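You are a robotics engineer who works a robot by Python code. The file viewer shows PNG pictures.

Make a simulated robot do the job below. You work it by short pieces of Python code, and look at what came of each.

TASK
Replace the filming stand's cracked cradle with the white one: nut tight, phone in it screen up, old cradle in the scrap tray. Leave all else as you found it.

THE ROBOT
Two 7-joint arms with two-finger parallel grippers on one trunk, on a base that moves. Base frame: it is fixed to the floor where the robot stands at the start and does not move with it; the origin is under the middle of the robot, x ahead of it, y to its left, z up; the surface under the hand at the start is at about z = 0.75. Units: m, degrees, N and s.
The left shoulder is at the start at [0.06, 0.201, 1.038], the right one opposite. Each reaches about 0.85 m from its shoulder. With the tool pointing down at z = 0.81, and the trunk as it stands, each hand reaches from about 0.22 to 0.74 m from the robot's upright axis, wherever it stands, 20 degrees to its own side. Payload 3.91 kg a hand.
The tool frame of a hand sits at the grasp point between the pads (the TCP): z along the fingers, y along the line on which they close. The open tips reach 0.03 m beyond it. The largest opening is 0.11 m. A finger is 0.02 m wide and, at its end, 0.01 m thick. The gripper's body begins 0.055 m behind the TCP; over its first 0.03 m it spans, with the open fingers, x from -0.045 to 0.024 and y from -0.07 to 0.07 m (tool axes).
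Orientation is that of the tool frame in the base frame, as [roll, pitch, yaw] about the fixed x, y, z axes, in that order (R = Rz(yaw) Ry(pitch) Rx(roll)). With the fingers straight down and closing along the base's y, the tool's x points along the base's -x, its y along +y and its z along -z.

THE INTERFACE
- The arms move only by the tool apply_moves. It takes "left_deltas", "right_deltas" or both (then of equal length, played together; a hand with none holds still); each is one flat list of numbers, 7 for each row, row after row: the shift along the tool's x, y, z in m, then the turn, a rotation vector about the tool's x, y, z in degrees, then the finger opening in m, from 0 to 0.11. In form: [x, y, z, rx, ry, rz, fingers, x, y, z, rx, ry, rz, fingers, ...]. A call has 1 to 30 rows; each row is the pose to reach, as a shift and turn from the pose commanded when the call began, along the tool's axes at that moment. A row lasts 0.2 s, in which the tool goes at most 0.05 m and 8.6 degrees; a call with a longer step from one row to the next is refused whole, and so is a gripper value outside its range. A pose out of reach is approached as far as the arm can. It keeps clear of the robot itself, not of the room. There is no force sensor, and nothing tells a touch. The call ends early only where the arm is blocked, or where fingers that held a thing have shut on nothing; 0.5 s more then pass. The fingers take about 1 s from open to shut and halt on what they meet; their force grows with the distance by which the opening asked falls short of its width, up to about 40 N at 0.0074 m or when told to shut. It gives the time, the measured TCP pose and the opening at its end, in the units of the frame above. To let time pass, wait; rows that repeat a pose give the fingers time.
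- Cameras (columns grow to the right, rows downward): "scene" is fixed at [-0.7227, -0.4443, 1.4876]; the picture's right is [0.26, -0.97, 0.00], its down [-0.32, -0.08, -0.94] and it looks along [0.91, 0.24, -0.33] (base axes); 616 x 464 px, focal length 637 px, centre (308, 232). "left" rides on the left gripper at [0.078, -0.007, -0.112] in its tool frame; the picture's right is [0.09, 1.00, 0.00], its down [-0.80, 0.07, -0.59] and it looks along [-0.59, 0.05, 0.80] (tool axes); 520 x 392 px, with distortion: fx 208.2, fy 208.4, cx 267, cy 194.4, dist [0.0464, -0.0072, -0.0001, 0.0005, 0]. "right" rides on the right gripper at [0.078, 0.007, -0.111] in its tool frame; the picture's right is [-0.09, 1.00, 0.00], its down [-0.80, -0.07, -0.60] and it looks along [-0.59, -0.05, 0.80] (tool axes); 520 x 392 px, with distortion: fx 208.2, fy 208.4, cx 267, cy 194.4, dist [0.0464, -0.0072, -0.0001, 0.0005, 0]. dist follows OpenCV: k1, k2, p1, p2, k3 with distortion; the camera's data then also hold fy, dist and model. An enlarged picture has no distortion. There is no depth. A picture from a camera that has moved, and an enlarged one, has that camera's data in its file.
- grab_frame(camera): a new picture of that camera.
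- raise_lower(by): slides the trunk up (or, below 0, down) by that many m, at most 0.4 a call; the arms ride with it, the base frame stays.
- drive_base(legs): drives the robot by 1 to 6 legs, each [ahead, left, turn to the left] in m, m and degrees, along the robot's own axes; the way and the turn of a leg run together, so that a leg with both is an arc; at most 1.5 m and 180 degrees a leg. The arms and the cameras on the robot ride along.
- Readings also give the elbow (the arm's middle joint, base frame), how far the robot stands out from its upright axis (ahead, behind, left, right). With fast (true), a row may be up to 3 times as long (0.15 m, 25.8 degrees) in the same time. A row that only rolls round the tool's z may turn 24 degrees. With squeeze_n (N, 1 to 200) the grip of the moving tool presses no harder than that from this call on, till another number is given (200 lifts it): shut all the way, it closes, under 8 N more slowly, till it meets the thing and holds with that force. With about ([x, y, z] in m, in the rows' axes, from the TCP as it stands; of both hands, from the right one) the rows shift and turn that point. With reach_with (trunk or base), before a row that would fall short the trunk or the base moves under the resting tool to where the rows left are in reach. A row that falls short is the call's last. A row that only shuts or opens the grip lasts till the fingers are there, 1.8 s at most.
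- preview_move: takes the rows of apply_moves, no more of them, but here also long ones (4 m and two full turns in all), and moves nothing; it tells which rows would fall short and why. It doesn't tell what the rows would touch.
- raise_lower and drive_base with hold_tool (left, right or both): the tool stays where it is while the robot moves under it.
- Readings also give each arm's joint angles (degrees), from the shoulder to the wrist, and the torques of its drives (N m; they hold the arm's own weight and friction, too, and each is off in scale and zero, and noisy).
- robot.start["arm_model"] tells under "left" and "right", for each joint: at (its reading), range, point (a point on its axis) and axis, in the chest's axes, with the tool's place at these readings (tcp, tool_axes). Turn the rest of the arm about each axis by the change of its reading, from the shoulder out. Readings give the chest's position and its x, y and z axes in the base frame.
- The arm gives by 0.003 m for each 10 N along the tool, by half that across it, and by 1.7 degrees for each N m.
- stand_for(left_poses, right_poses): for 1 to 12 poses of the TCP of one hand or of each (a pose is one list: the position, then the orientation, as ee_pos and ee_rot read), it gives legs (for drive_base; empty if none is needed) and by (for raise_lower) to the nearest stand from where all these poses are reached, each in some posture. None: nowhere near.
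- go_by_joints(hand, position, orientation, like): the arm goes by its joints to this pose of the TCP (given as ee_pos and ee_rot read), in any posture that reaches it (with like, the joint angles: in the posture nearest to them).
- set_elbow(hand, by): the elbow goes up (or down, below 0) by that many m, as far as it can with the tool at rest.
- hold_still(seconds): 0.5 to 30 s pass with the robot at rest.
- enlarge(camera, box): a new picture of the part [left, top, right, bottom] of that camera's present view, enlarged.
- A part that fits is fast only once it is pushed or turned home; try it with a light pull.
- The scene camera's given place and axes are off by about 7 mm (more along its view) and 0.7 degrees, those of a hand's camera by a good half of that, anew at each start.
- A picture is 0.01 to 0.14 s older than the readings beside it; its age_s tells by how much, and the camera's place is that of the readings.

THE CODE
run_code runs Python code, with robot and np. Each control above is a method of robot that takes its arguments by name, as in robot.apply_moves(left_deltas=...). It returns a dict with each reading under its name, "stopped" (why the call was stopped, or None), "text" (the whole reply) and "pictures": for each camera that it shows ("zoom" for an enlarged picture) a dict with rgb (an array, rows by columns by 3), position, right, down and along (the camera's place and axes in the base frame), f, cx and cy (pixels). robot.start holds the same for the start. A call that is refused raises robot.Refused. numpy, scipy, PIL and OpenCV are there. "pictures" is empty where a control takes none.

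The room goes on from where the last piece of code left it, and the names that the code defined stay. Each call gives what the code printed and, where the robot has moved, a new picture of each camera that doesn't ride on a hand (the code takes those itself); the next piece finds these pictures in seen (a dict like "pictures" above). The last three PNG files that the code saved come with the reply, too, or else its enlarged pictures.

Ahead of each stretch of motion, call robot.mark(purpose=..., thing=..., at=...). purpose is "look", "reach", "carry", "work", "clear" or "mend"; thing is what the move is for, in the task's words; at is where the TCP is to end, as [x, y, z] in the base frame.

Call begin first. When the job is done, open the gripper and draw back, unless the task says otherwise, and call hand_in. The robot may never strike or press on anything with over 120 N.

Request:
begin()

```text
The code runs in /workdir/runs/start0.
clock: 0.0
left_ee_pos: [0.3754, -0.0375, 1.1725]
left_ee_rot: [179.9, 0.0, -180.0]
left_gripper_width: 0.1097
left_joint angles: [-46.7, 27.7, 1.0, 73.5, -13.9, 93.8, 48.5]
left_joint torques: [-2.09, -12.78, 1.91, -5.23, 0.21, 0.02, -0.13]
left_elbow: [0.1691, 0.1971, 1.3587]
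right_ee_pos: [0.3447, -0.399, 1.2014]
right_ee_rot: [179.9, -0.1, 180.0]
right_gripper_width: 0.1099
right_joint angles: [15.0, -2.2, 3.3, 77.8, -19.8, 99.5, -15.9]
right_joint torques: [-2.17, -6.56, 1.99, -6.31, -0.01, 0.06, -0.01]
right_elbow: [0.0493, -0.3125, 1.3547]
trunk travel left (down, up): [-0.482, 0.108]
robot x, y, heading: [-0.0002, -0.0006, 0.1]
stands out: [0.428, 0.287, 0.298, 0.469]
chest position: [0.001, -0.0012, 1.0383]
chest axes: [[1.0, 0.0, -0.0012], [0.0, 1.0, 0.0009], [0.0012, -0.0009, 1.0]]
at 0 s; pictures: scene
```

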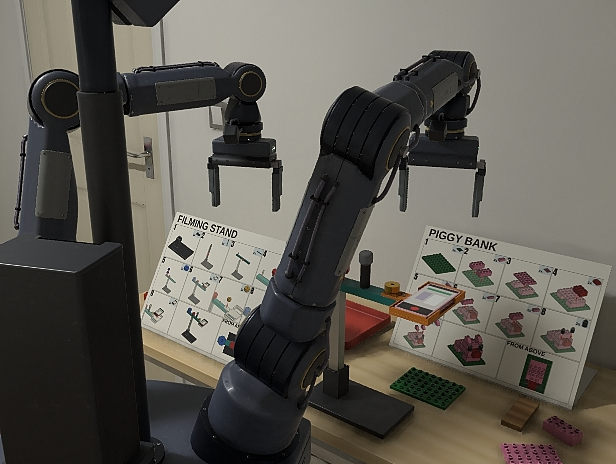

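```python
from PIL import Image
print(robot.start.keys())
print(robot.start['arm_model'])
def save(p,name,scale=1):
    im=Image.fromarray(p['rgb'])
    if scale!=1: im=im.resize((int(im.width*scale),int(im.height*scale)),Image.LANCZOS)
    im.save(name)
L0=robot.grab_frame(camera='left')['pictures']['left']
R0=robot.grab_frame(camera='right')['pictures']['right']
save(L0,'l.png',2);save(R0,'r.png',2)
for p in (L0,R0): print({k:v for k,v in p.items() if k!='rgb'})
z=robot.enlarge(camera='scene',box=[300,230,500,380])
save(z['pictures']['zoom'],'z.png')
print({k:v for k,v in z['pictures']['zoom'].items() if k!='rgb'},z['pictures']['zoom']['rgb'].shape)
```

```text
dict_keys(['stopped', 'text', 'clock', 'left_ee_pos', 'left_ee_rot', 'left_gripper_width', 'left_joint angles', 'left_joint torques', 'left_elbow', 'right_ee_pos', 'right_ee_rot', 'right_gripper_width', 'right_joint angles', 'right_joint torques', 'right_elbow', 'trunk travel left (down, up)', 'robot x, y, heading', 'stands out', 'chest position', 'chest axes', 'pictures', 'arm_model'])
{'left': {'at': [-46.68, 27.71, 1.03, 73.51, -13.89, 93.76, 48.53], 'range': [[-129.0, 129.0], [-84.0, 118.0], [-147.0, 147.0], [2.0, 152.0], [-164.0, 164.0], [-115.0, 115.0], [-172.0, 172.0]], 'point': [[0.0589, 0.147, -0.151], [0.0587, 0.2024, 0.0001], [0.091, 0.201, 0.0962], [0.1661, 0.1979, 0.3206], [0.2321, 0.1232, 0.3273], [0.3722, -0.0355, 0.3416], [0.3723, -0.0355, 0.2716]], 'axis': [[-0.0012, 0.3438, 0.9391], [0.7278, 0.6442, -0.235], [-0.3178, 0.0133, -0.9481], [0.7386, 0.6304, -0.2388], [-0.6603, 0.748, -0.0676], [0.7497, 0.6618, 0.0008], [-0.0019, 0.0009, 1.0]], 'slides': [False, False, False, False, False, False, False], 'tcp': [0.3725, -0.0357, 0.1366], 'tool_axes': [[-1.0, 0.0005, -0.0019], [0.0005, 1.0, -0.0009],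 [0.0019, -0.0009, -1.0]]}, 'right': {'at': [15.02, -2.19, 3.28, 77.83, -19.76, 99.52, -15.87], 'range': [[-129.0, 129.0], [-84.0, 118.0], [-147.0, 147.0], [2.0, 152.0], [-164.0, 164.0], [-115.0, 115.0], [-172.0, 172.0]], 'point': [[0.0589, -0.1454, -0.1508], [0.0587, -0.2004, 0.0005], [0.0549, -0.2341, 0.096], [0.0458, -0.3128, 0.319], [0.1405, -0.3397, 0.3357], [0.3417, -0.3969, 0.3711], [0.3418, -0.397, 0.3011]], 'axis': [[0.0012, 0.342, -0.9397], [0.2588, 0.9076, 0.3307], [-0.0381, -0.3325, 0.9424], [0.2032, 0.9208, 0.3331], [0.9484, -0.2697, 0.167], [0.2736, 0.9619, -0.0003], [0.0015, -0.0007, -1.0]], 'slides': [False, False, False, False, False, False, False], 'tcp': [0.342, -0.3971, 0.1661], 'tool_axes': [[-1.0, 0.0001, -0.0015], [0.0001, 1.0, -0.0007], [0.0015, -0.0007, -1.0]]}}
{'position': array([ 0.2959, -0.0451,  1.2845]), 'right': array([-0.0891,  0.9961,  0.0014]), 'down': array([0.8019, 0.0709, 0.5934]), 'along': array([ 0.5908,  0.054 , -0.8049]), 'f': 208.2, 'cx': 267.0, 'cy': 194.4, 'fy': 208.4, 'dist': array([ 0.0464, -0.0072, -0.0001,  0.0005,  0.    ]), 'model': 'radial', 'age_s': 0.106}
{'position': array([ 0.2671, -0.3922,  1.3139]), 'right': array([0.0881, 0.9961, 0.001 ]), 'down': array([ 0.8021, -0.0715,  0.593 ]), 'along': array([ 0.5908, -0.0514, -0.8053]), 'f': 208.2, 'cx': 267.0, 'cy': 194.4, 'fy': 208.4, 'dist': array([ 0.0464, -0.0072, -0.0001,  0.0005,  0.    ]), 'model': 'radial', 'age_s': 0.098}
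{'position': array([-0.7227, -0.4443,  1.4876]), 'right': array([ 0.2562, -0.9666,  0.    ]), 'down': array([-0.319 , -0.0846, -0.944 ]), 'along': array([ 0.9125,  0.2419, -0.33  ]), 'f': 1963.2, 'cx': 24.6, 'cy': 7.2, 'age_s': 0.114} (464, 616, 3)
at 0 s; pictures: l.png, r.png, z.png
```

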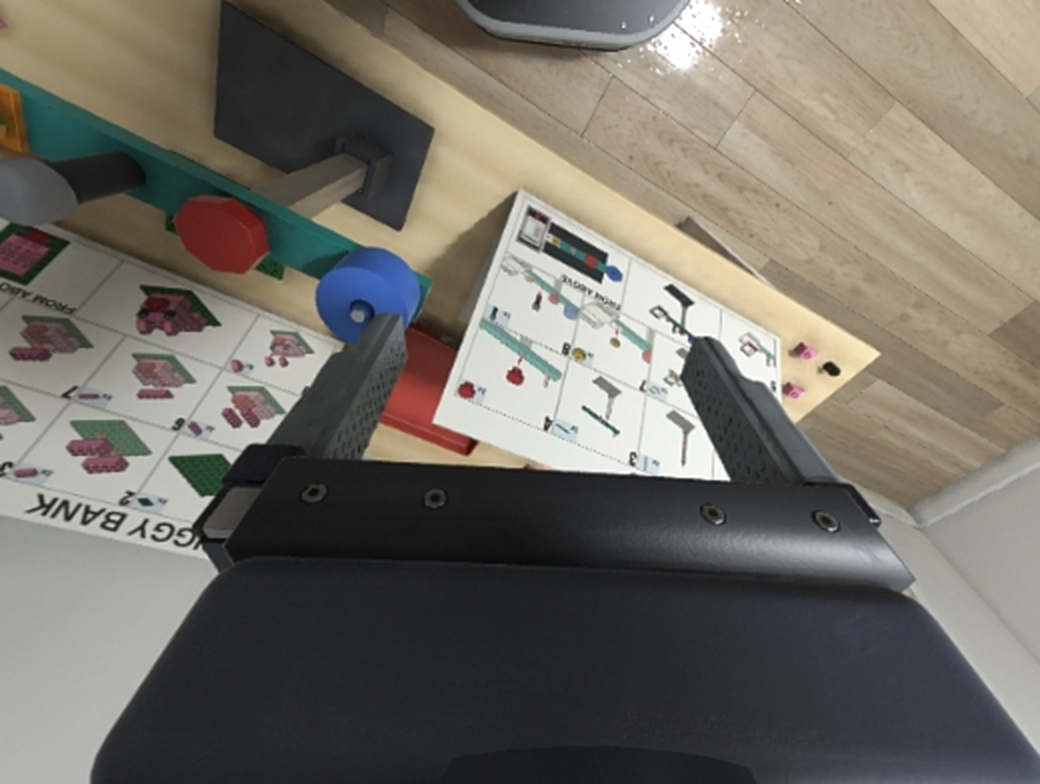

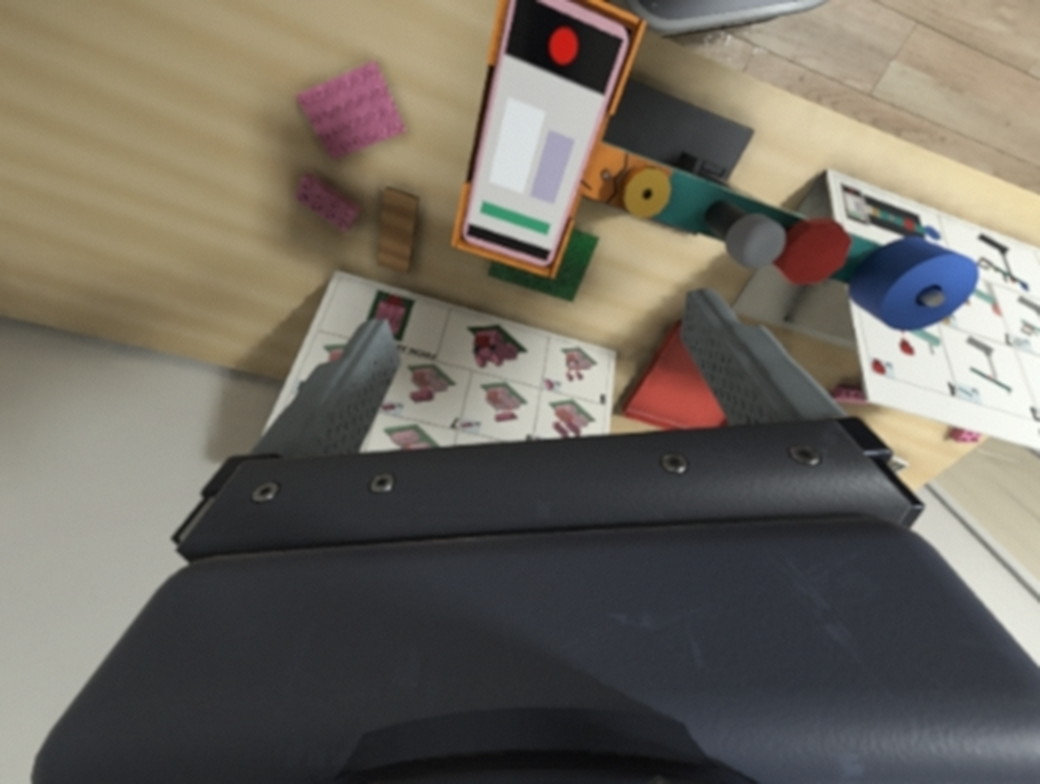

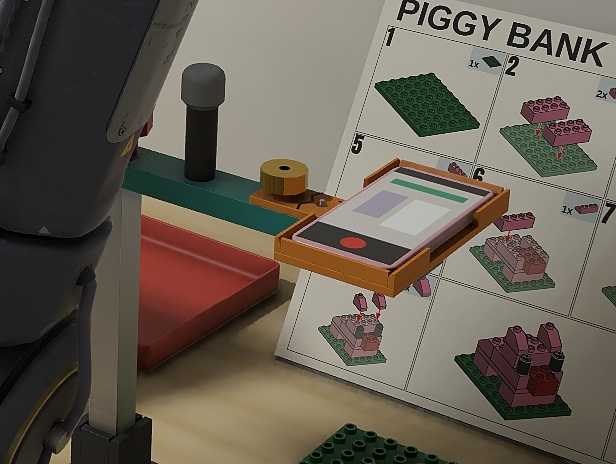

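```python
def zoom(cam,box,name,rot=False,scale=1):
    z=robot.enlarge(camera=cam,box=box)['pictures']['zoom']
    im=Image.fromarray(z['rgb'])
    if rot: im=im.rotate(180)
    if scale!=1: im=im.resize((int(im.width*scale),int(im.height*scale)),Image.LANCZOS)
    im.save(name)
    return z
a=zoom('scene',[135,205,305,365],'a.png',scale=2)
b=zoom('left',[210,85,400,245],'b.png',True,2)
c=zoom('right',[200,0,400,150],'c.png',False,2)
```

```text
at 0 s; pictures: a.png, b.png, c.png
```

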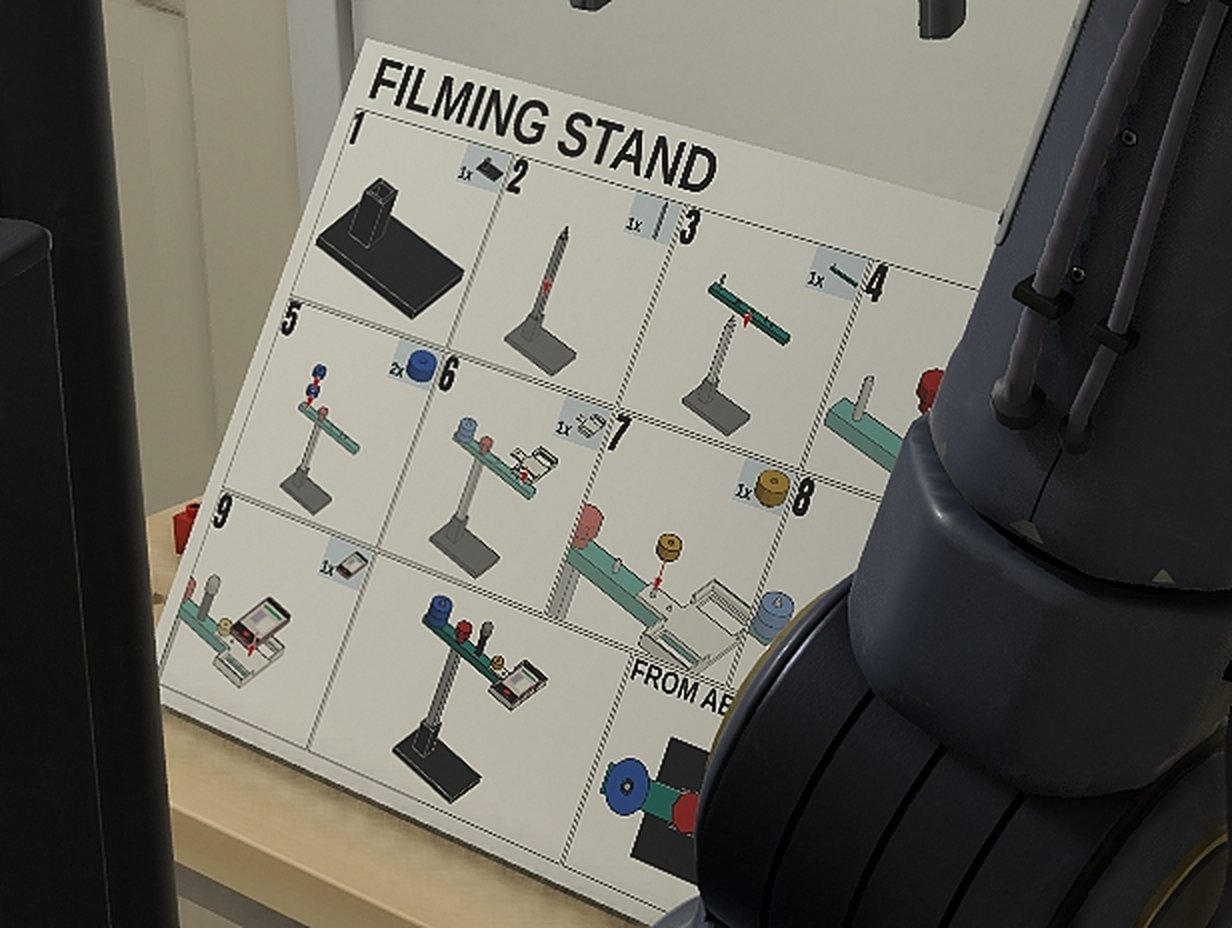

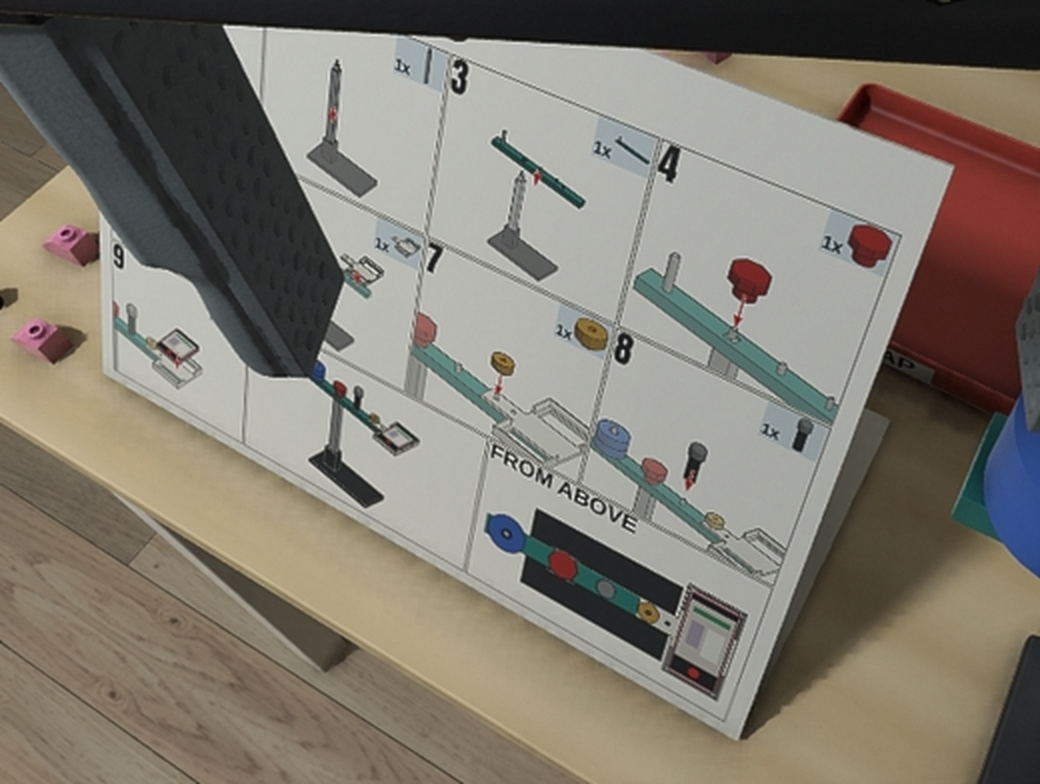

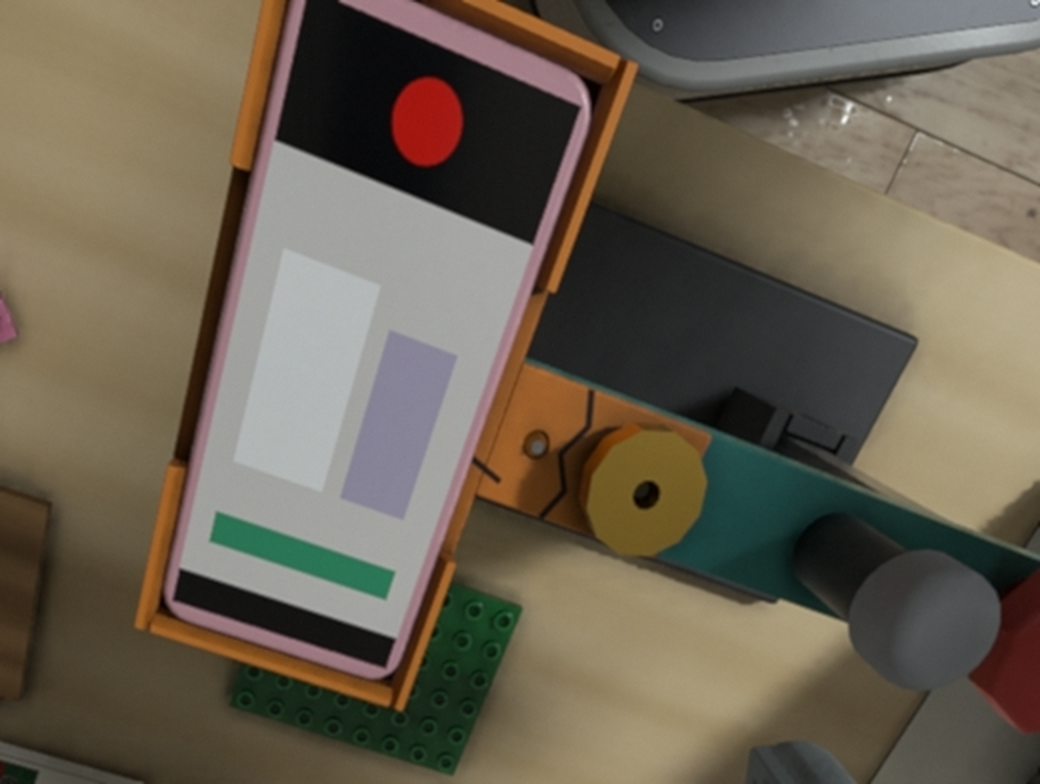

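```python
a=zoom('right',[400,170,520,260],'a.png',True,scale=2)
b=zoom('scene',[380,330,616,464],'b.png',False,2)
c=zoom('scene',[100,250,200,350],'c.png',False,1.5)
```

```text
at 0 s; pictures: a.png, b.png, c.png
```

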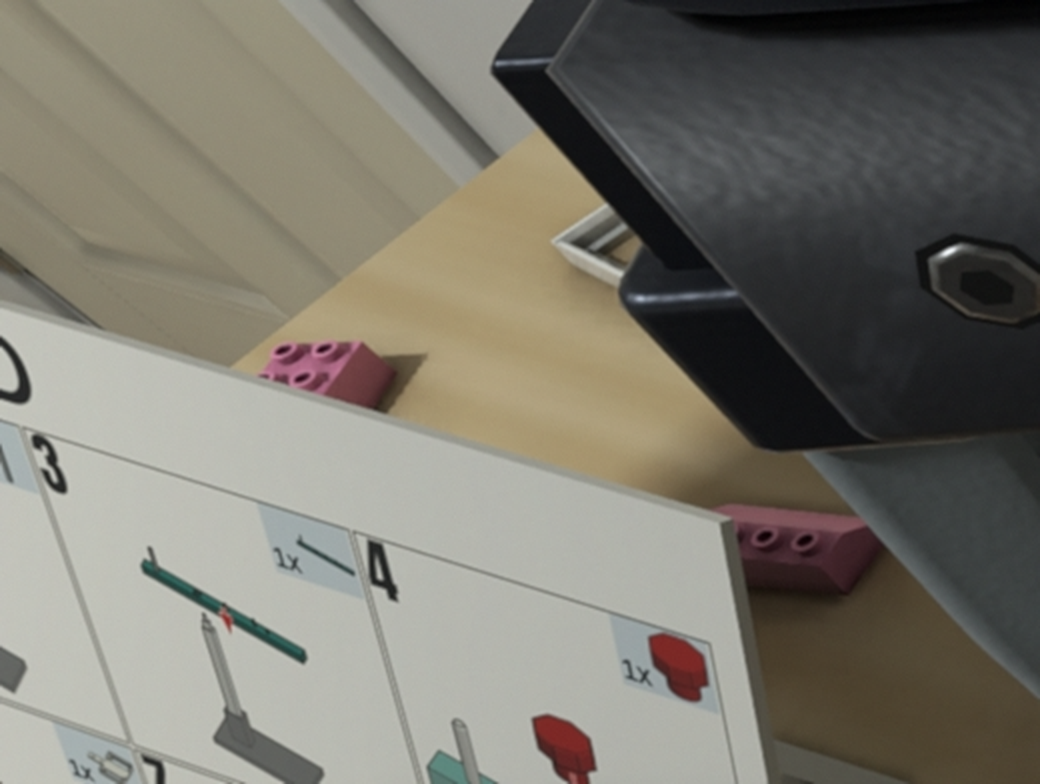

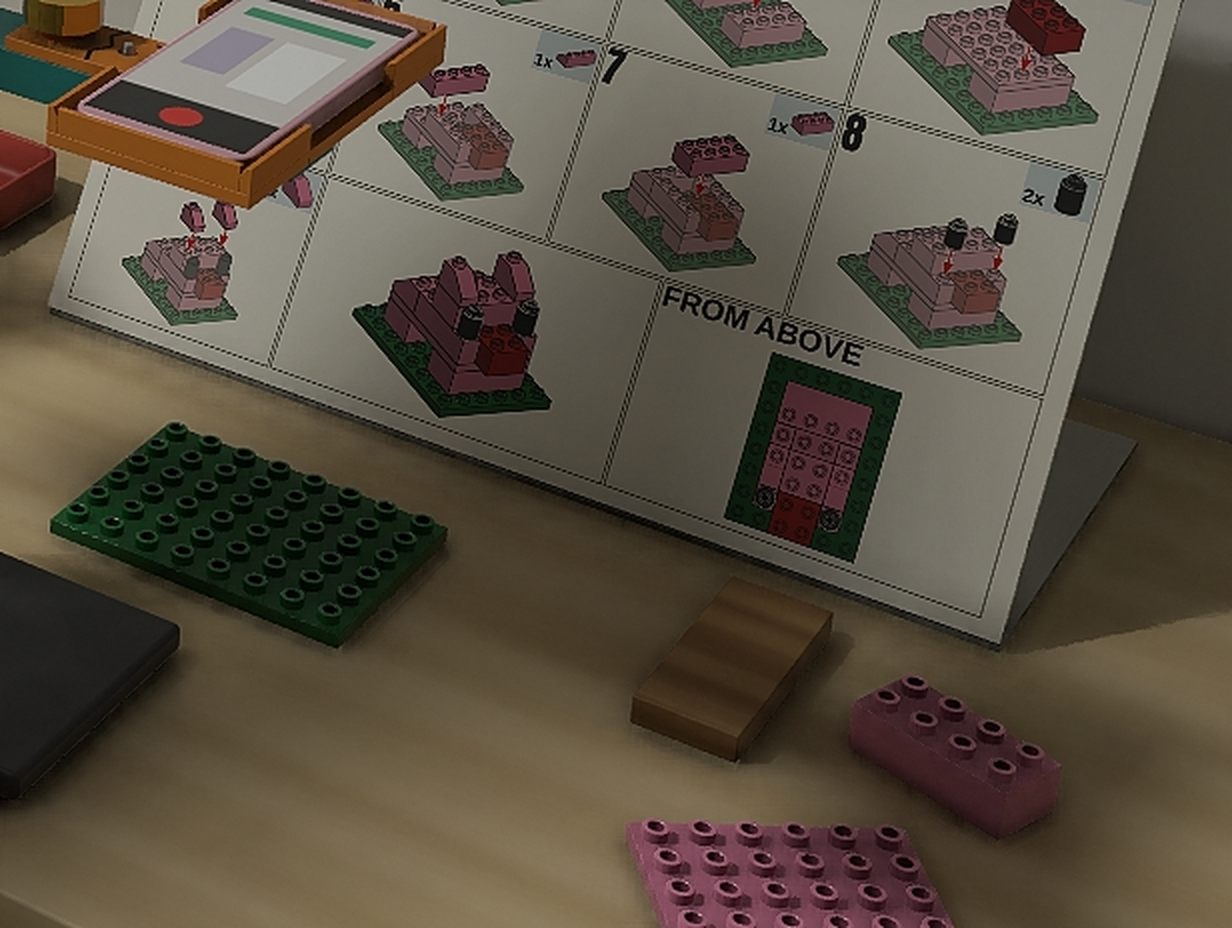

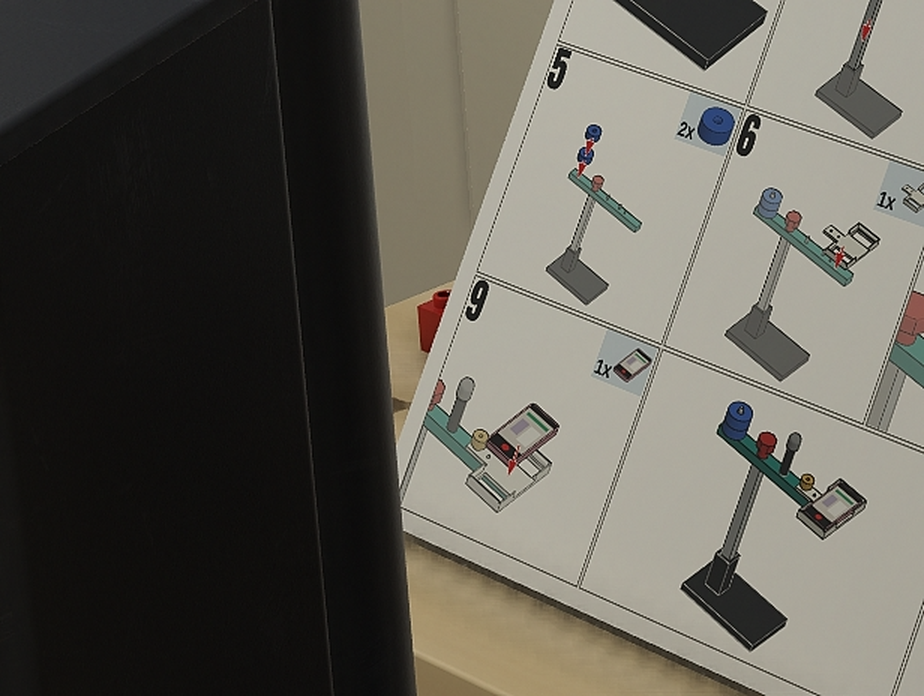

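```python
import cv2
from scipy.spatial.transform import Rotation as Rot
np.set_printoptions(precision=4,suppress=True,linewidth=150)
def ray(p,u,v):
    f=p['f'];fy=p.get('fy',f)
    if p.get('dist') is not None:
        K=np.array([[f,0,p['cx']],[0,fy,p['cy']],[0,0,1]])
        x,y=cv2.undistortPointsIter(np.array([[[u,v]]],float),K,np.array(p['dist']),None,None,(3,100,1e-9))[0,0]
    else: x=(u-p['cx'])/f;y=(v-p['cy'])/fy
    d=x*np.array(p['right'])+y*np.array(p['down'])+np.array(p['along'])
    return np.array(p['position']),d/np.linalg.norm(d)
def onz(p,u,v,z):
    o,d=ray(p,u,v);return o+d*(z-o[2])/d[2]
def tri(*obs):
    A=np.zeros((3,3));b=np.zeros(3);rs=[]
    for p,u,v in obs:
        o,d=ray(p,u,v);M=np.eye(3)-np.outer(d,d);A+=M;b+=M@o;rs.append((o,M))
    X=np.linalg.solve(A,b)
    return X,np.array([np.linalg.norm(M@(X-o)) for o,M in rs])
def proj(p,X):
    X=np.atleast_2d(X)-np.array(p['position'])
    z=X@np.array(p['along']);x=X@np.array(p['right'])/z;y=X@np.array(p['down'])/z
    if p.get('dist') is not None:
        k1,k2,p1,p2,k3=p['dist'];r2=x*x+y*y;s=1+k1*r2+k2*r2**2+k3*r2**3
        x,y=x*s+2*p1*x*y+p2*(r2+2*x*x),y*s+p1*(r2+2*y*y)+2*p2*x*y
    return np.c_[p['f']*x+p['cx'],p.get('fy',p['f'])*y+p['cy']]
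S0=robot.grab_frame(camera='scene')['pictures']['scene']
zs=zoom('scene',[375,265,475,340],'a.png',False,2)
zr=zoom('right',[200,0,400,150],'c.png',False,2)
zw=a
print('white corner',onz(zw,520-553/2,392-241/2,0.765))
print('nut',tri((S0,392,284),(R0,647/2,193/2)))
print('mic',tri((S0,366,254),(R0,755/2,240/2),(L0,25/2,190/2)))
print('red',tri((R0,815/2,250/2),(L0,220/2,233/2)))
print('bluepin',tri((R0,932/2,297/2),(L0,358/2,315/2)))
print('base corner',tri((R0,753/2,128/2),(L0,433/2,127/2)))
print('sheet corner',tri((R0,828/2,170/2),(L0,520/2,190/2)))
print('sheet top corner',tri((R0,868/2,402/2),(L0,433/2,423/2)))
print('green corner',tri((R0,574/2,300/2),(S0,412,367)))
print('block corner',tri((R0,387/2,186/2),(S0,521.3,430)))
```

```text
white corner [0.9043 0.2406 0.765 ]
nut (array([ 0.3331, -0.3227,  1.0202]), array([0.0019, 0.0019]))
mic (array([ 0.3578, -0.2704,  1.0662]), array([0.0031, 0.0036, 0.0057]))
red (array([ 0.3803, -0.2157,  1.035 ]), array([0.0044, 0.0044]))
bluepin (array([ 0.415 , -0.1406,  1.0509]), array([0.0054, 0.0054]))
base corner (array([ 0.3442, -0.1487,  0.7483]), array([0.0056, 0.0056]))
sheet corner (array([ 0.3966, -0.0512,  0.7489]), array([0.0054, 0.0054]))
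sheet top corner (array([ 0.5363, -0.1102,  1.0105]), array([0.0038, 0.0038]))
green corner (array([ 0.5325, -0.353 ,  0.7375]), array([0.0025, 0.0025]))
block corner (array([ 0.3588, -0.5786,  0.74  ]), array([0.0049, 0.0049]))
at 0 s; pictures: a.png, c.png
```

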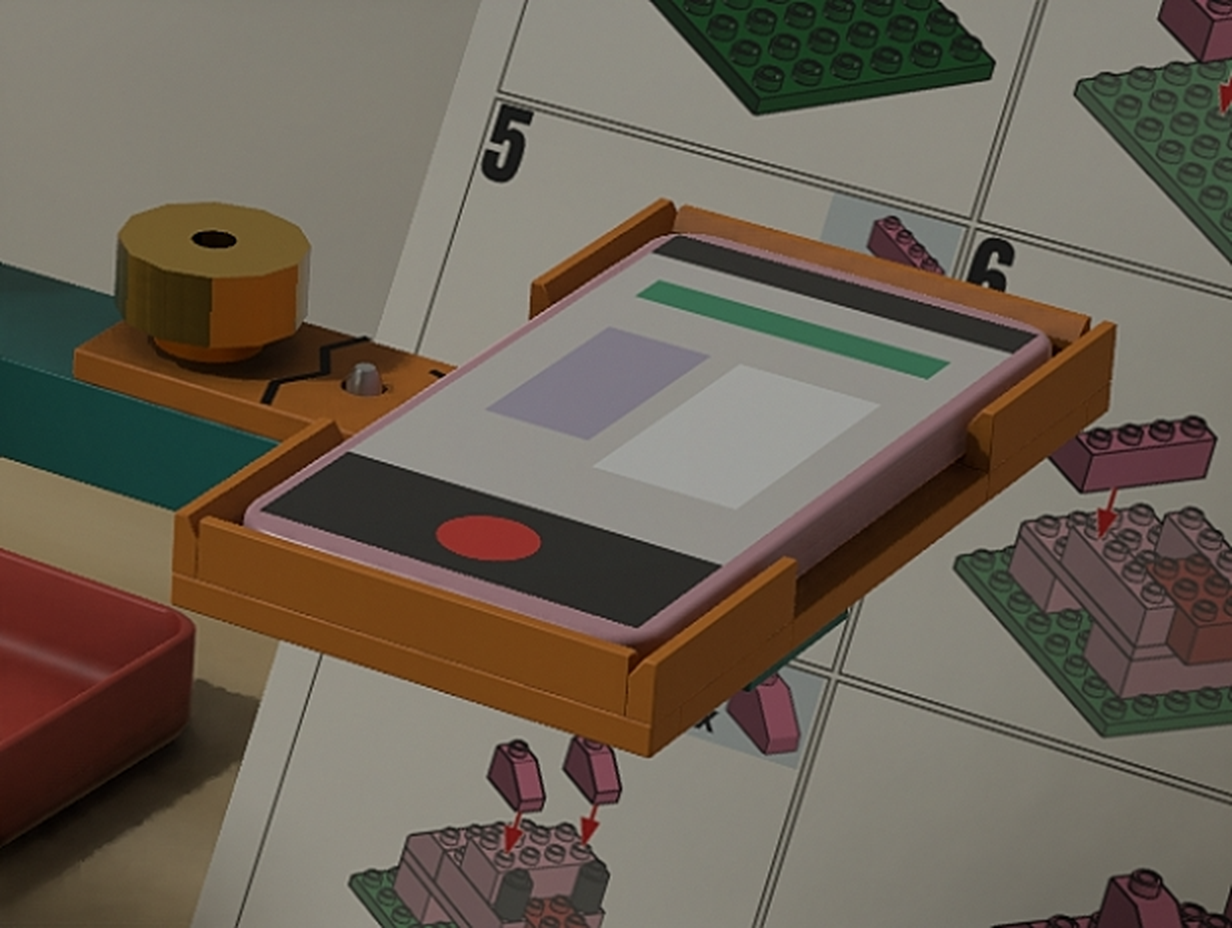

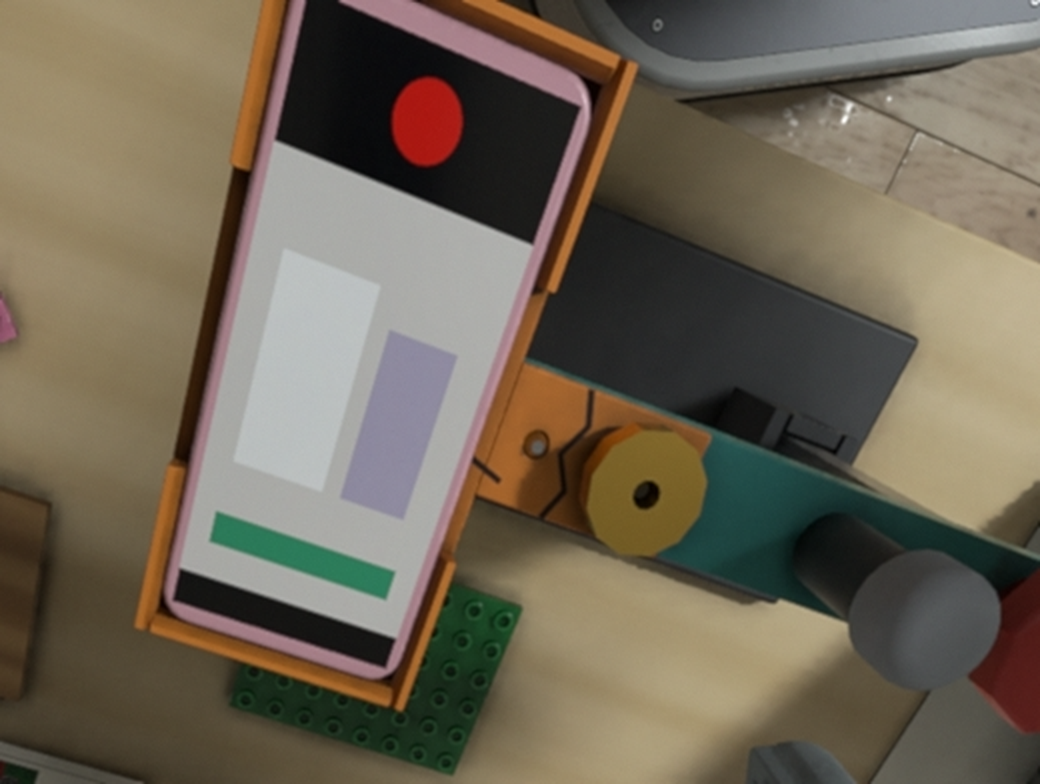

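```python
from PIL import ImageDraw
def topdown(p,z,xr,yr,res,name=None,grid=0.1):
    xs=np.arange(xr[1],xr[0],-res);ys=np.arange(yr[1],yr[0],-res)
    X,Y=np.meshgrid(xs,ys,indexing='ij')
    P=np.c_[X.ravel(),Y.ravel(),np.full(X.size,z)]
    uv=proj(p,P)
    D=P-np.array(p['position']);D/=np.linalg.norm(D,axis=1)[:,None]
    uv[D@np.array(p['along'])<0.45]=-10
    im=cv2.remap(p['rgb'],uv[:,0].reshape(X.shape).astype('f4'),uv[:,1].reshape(X.shape).astype('f4'),cv2.INTER_CUBIC)
    im=Image.fromarray(im);d=ImageDraw.Draw(im,'RGBA')
    if grid:
        for x in np.arange(np.ceil(xr[0]/grid)*grid,xr[1],grid):
            r=(xr[1]-x)/res;d.line([(0,r),(im.width,r)],fill=(0,255,255,70));d.text((2,r),'x%.3f'%x,fill=(255,255,0,255))
        for y in np.arange(np.ceil(yr[0]/grid)*grid,yr[1],grid):
            c=(yr[1]-y)/res;d.line([(c,0),(c,im.height)],fill=(0,255,255,70));d.text((c,2),'y%.3f'%y,fill=(255,255,0,255))
    if name: im.save(name)
    return im
topdown(L0,0.745,(0,1.1),(-0.8,0.7),0.0012,'a.png')
topdown(R0,0.745,(0,1.1),(-1.0,0.5),0.0012,'b.png')
topdown(S0,0.745,(0,1.1),(-1.0,0.5),0.0012,'c.png')
for u,v in [(470,20),(500,38),(620,48),(660,35),(690,0)]:
    print(onz(L0,u/2,v/2,0.1),onz(L0,u/2,v/2,0.3))
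print(tri((L0,500/2,38/2),(R0,660/2,33/2)))
```

```text
[ 0.2202 -0.1854  0.1   ] [ 0.233  -0.1617  0.3   ]
[ 0.2422 -0.1217  0.1   ] [ 0.2513 -0.1088  0.3   ]
[0.2359 0.1381 0.1   ] [0.246  0.1071 0.3   ]
[0.2088 0.2183 0.1   ] [0.2235 0.1738 0.3   ]
[0.1524 0.2643 0.1   ] [0.1766 0.2121 0.3   ]
(array([ 0.234 , -0.1194,  0.1319]), array([0.0097, 0.0097]))
at 0 s; pictures: a.png, b.png, c.png
```

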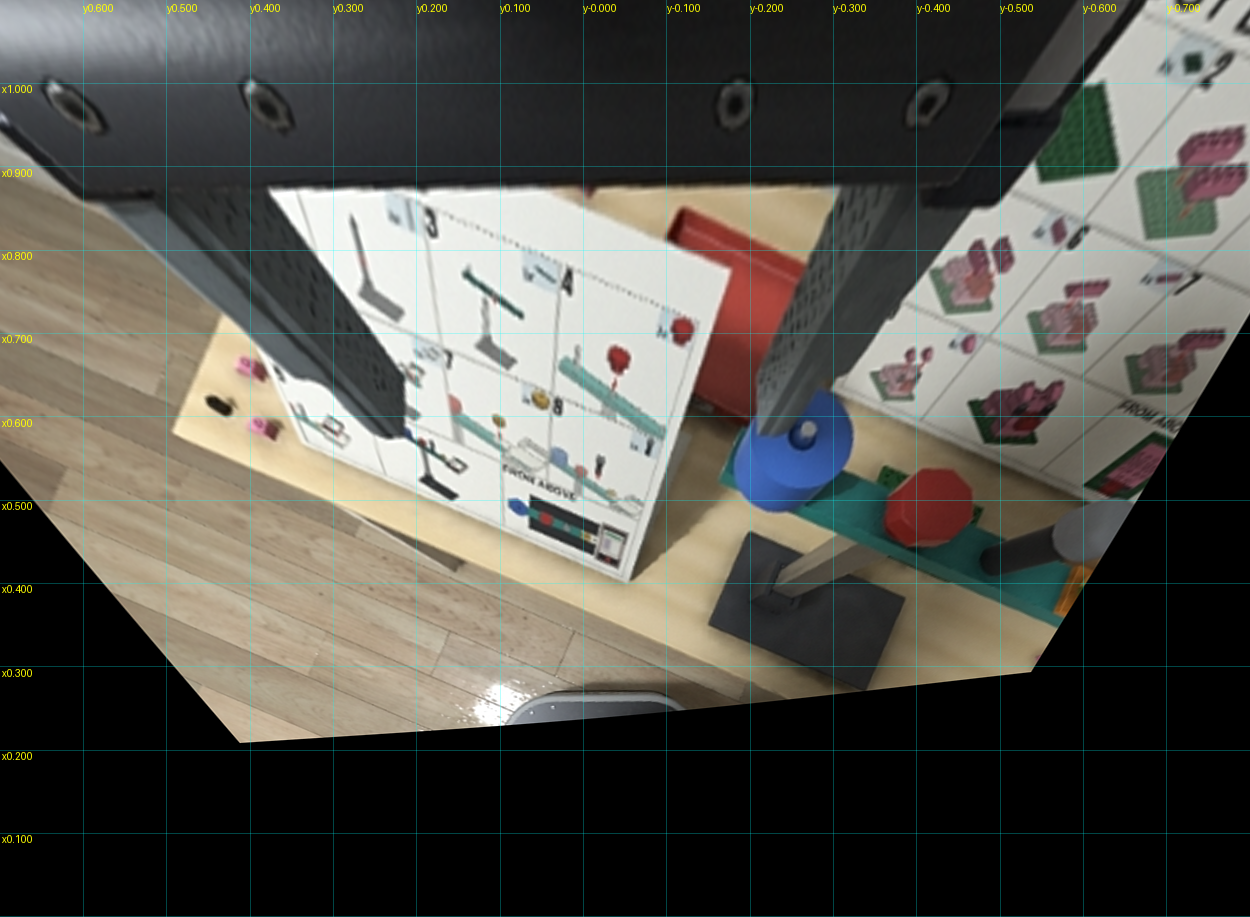

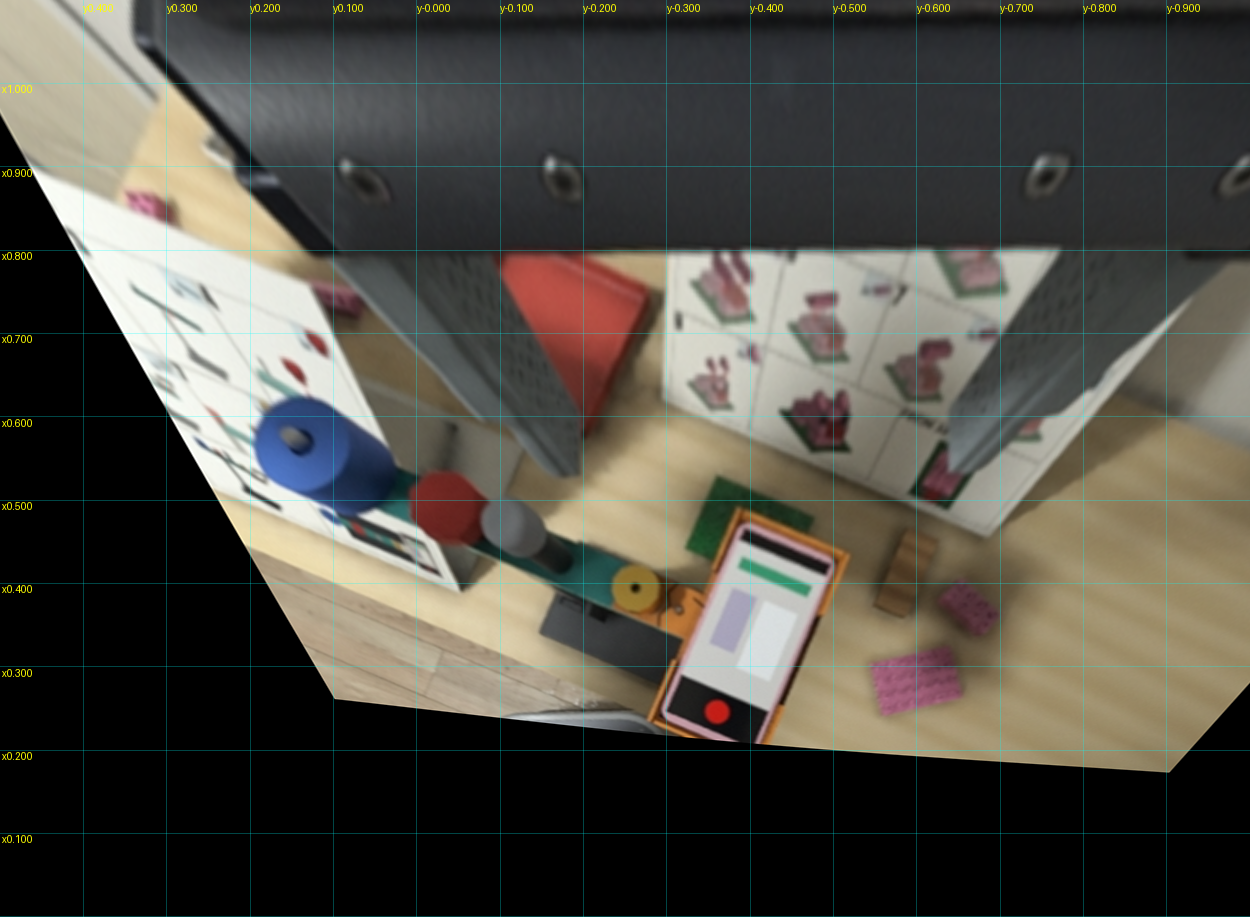

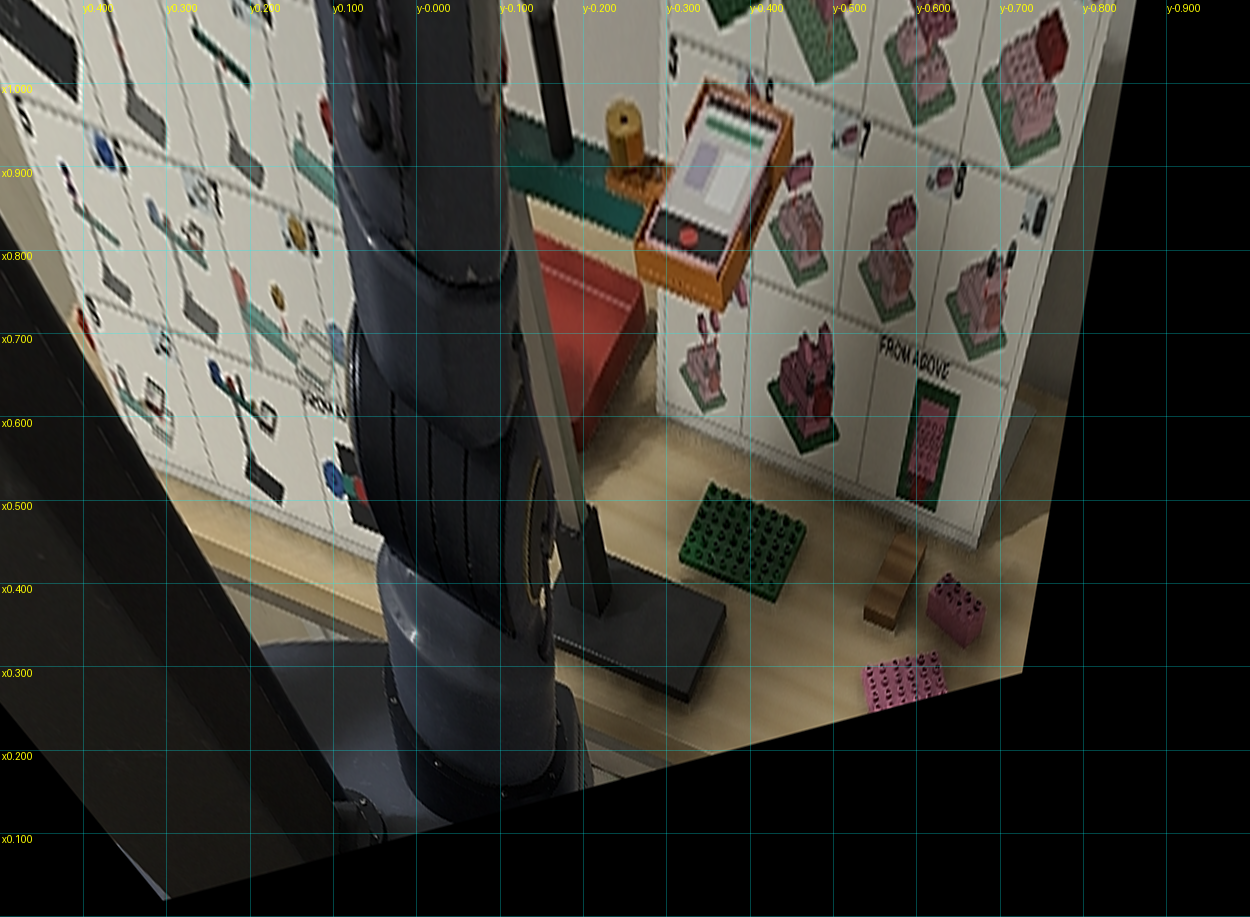

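```python
fa=zoom('right',[150,135,230,195],'a.png',False,2)
fb=zoom('right',[320,125,400,185],'b.png',False,2)
fs=zoom('scene',[380,120,510,225],'c.png',False,2)
def pose(r,h): return np.array(r[h+'_ee_pos']),Rot.from_euler('xyz',r[h+'_ee_rot'],degrees=True).as_matrix()
p,Rm=pose(robot.start,'right')
for s,z in ((-1,fa),(1,fb)):
    pts=np.array([[x,s*y,0.03] for x in (0.01,-0.01) for y in (0.055,0.065)])
    print(proj(z,p+pts@Rm.T)*2)
    print(proj(fs,p+pts@Rm.T)*2)
g=robot.grab_frame(camera='right');print(g.keys());print(g['text'])
```

```text
[[556.25   325.7   ]
 [387.7512 339.3426]
 [651.8174 614.7888]
 [494.743  626.5859]]
[[884.8912 789.6118]
 [939.4028 793.7226]
 [886.5916 760.0292]
 [940.1876 764.0047]]
[[285.3077 297.3833]
 [468.6466 282.5391]
 [244.6631 608.8277]
 [414.5819 596.0659]]
[[301.1445 745.5904]
 [249.4791 741.6942]
 [312.3936 717.4373]
 [261.5506 713.666 ]]
dict_keys(['stopped', 'text', 'taken', 'pictures'])
taken
at 0 s; pictures: a.png, b.png, c.png
```

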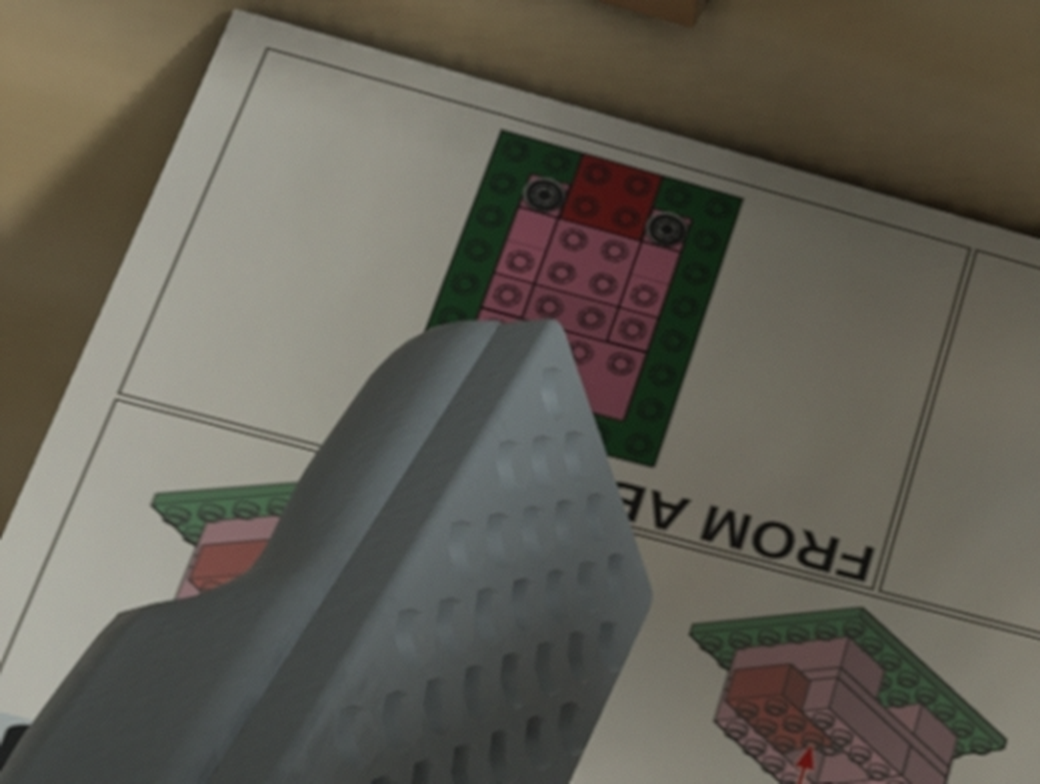

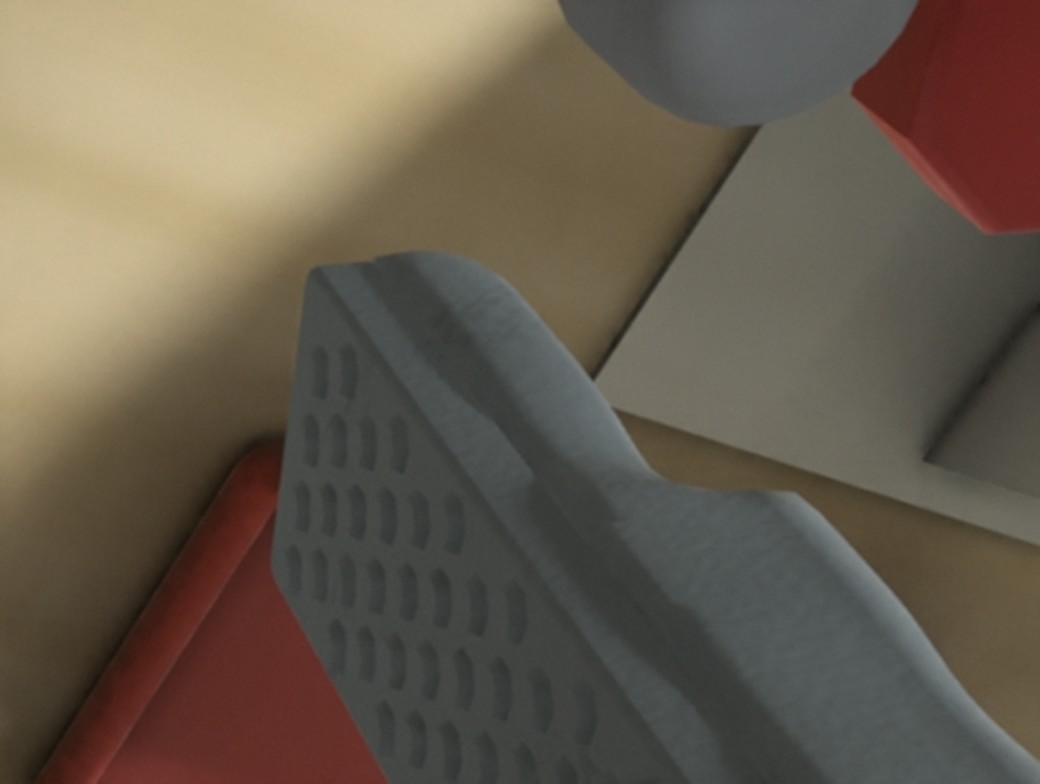

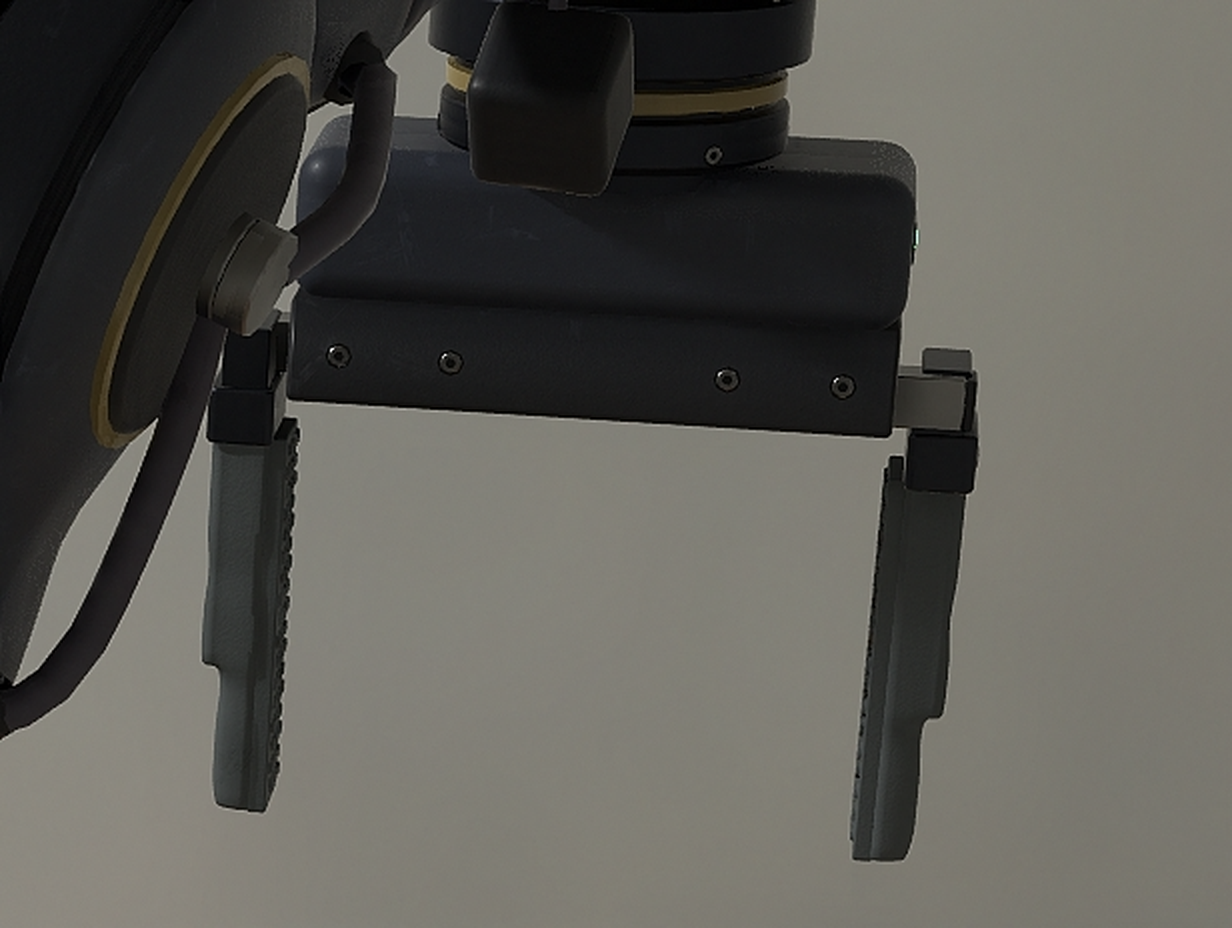

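```python
fla=zoom('left',[150,140,230,200],'a.png',False,2)
flb=zoom('left',[320,150,400,210],'b.png',False,2)
fls=zoom('scene',[195,145,295,220],'c.png',False,2)
p,Rm=pose(robot.start,'left')
for s,z in ((-1,fla),(1,flb)):
    pts=np.array([[x,s*y,0.03] for x in (0.01,-0.01) for y in (0.055,)])
    print(proj(z,p+pts@Rm.T)*2)
    print(proj(fls,p+pts@Rm.T)*2)
print({k:v for k,v in fla.items() if k!='rgb'})
```

```text
[[562.3035 138.9396]
 [601.3926 445.8302]]
[[ 988.1294  737.7475]
 [1027.4736  701.4145]]
[[281.4692 165.0051]
 [185.9671 450.9748]]
[[311.6629 683.9237]
 [360.1451 649.1648]]
{'position': array([ 0.2959, -0.0451,  1.2845]), 'right': array([-0.0891,  0.9961,  0.0014]), 'down': array([0.8019, 0.0709, 0.5934]), 'along': array([ 0.5908,  0.054 , -0.8049]), 'f': 1365.5, 'cx': 759.5, 'cy': 354.8, 'age_s': 0.106}
at 0 s; pictures: a.png, b.png, c.png
```

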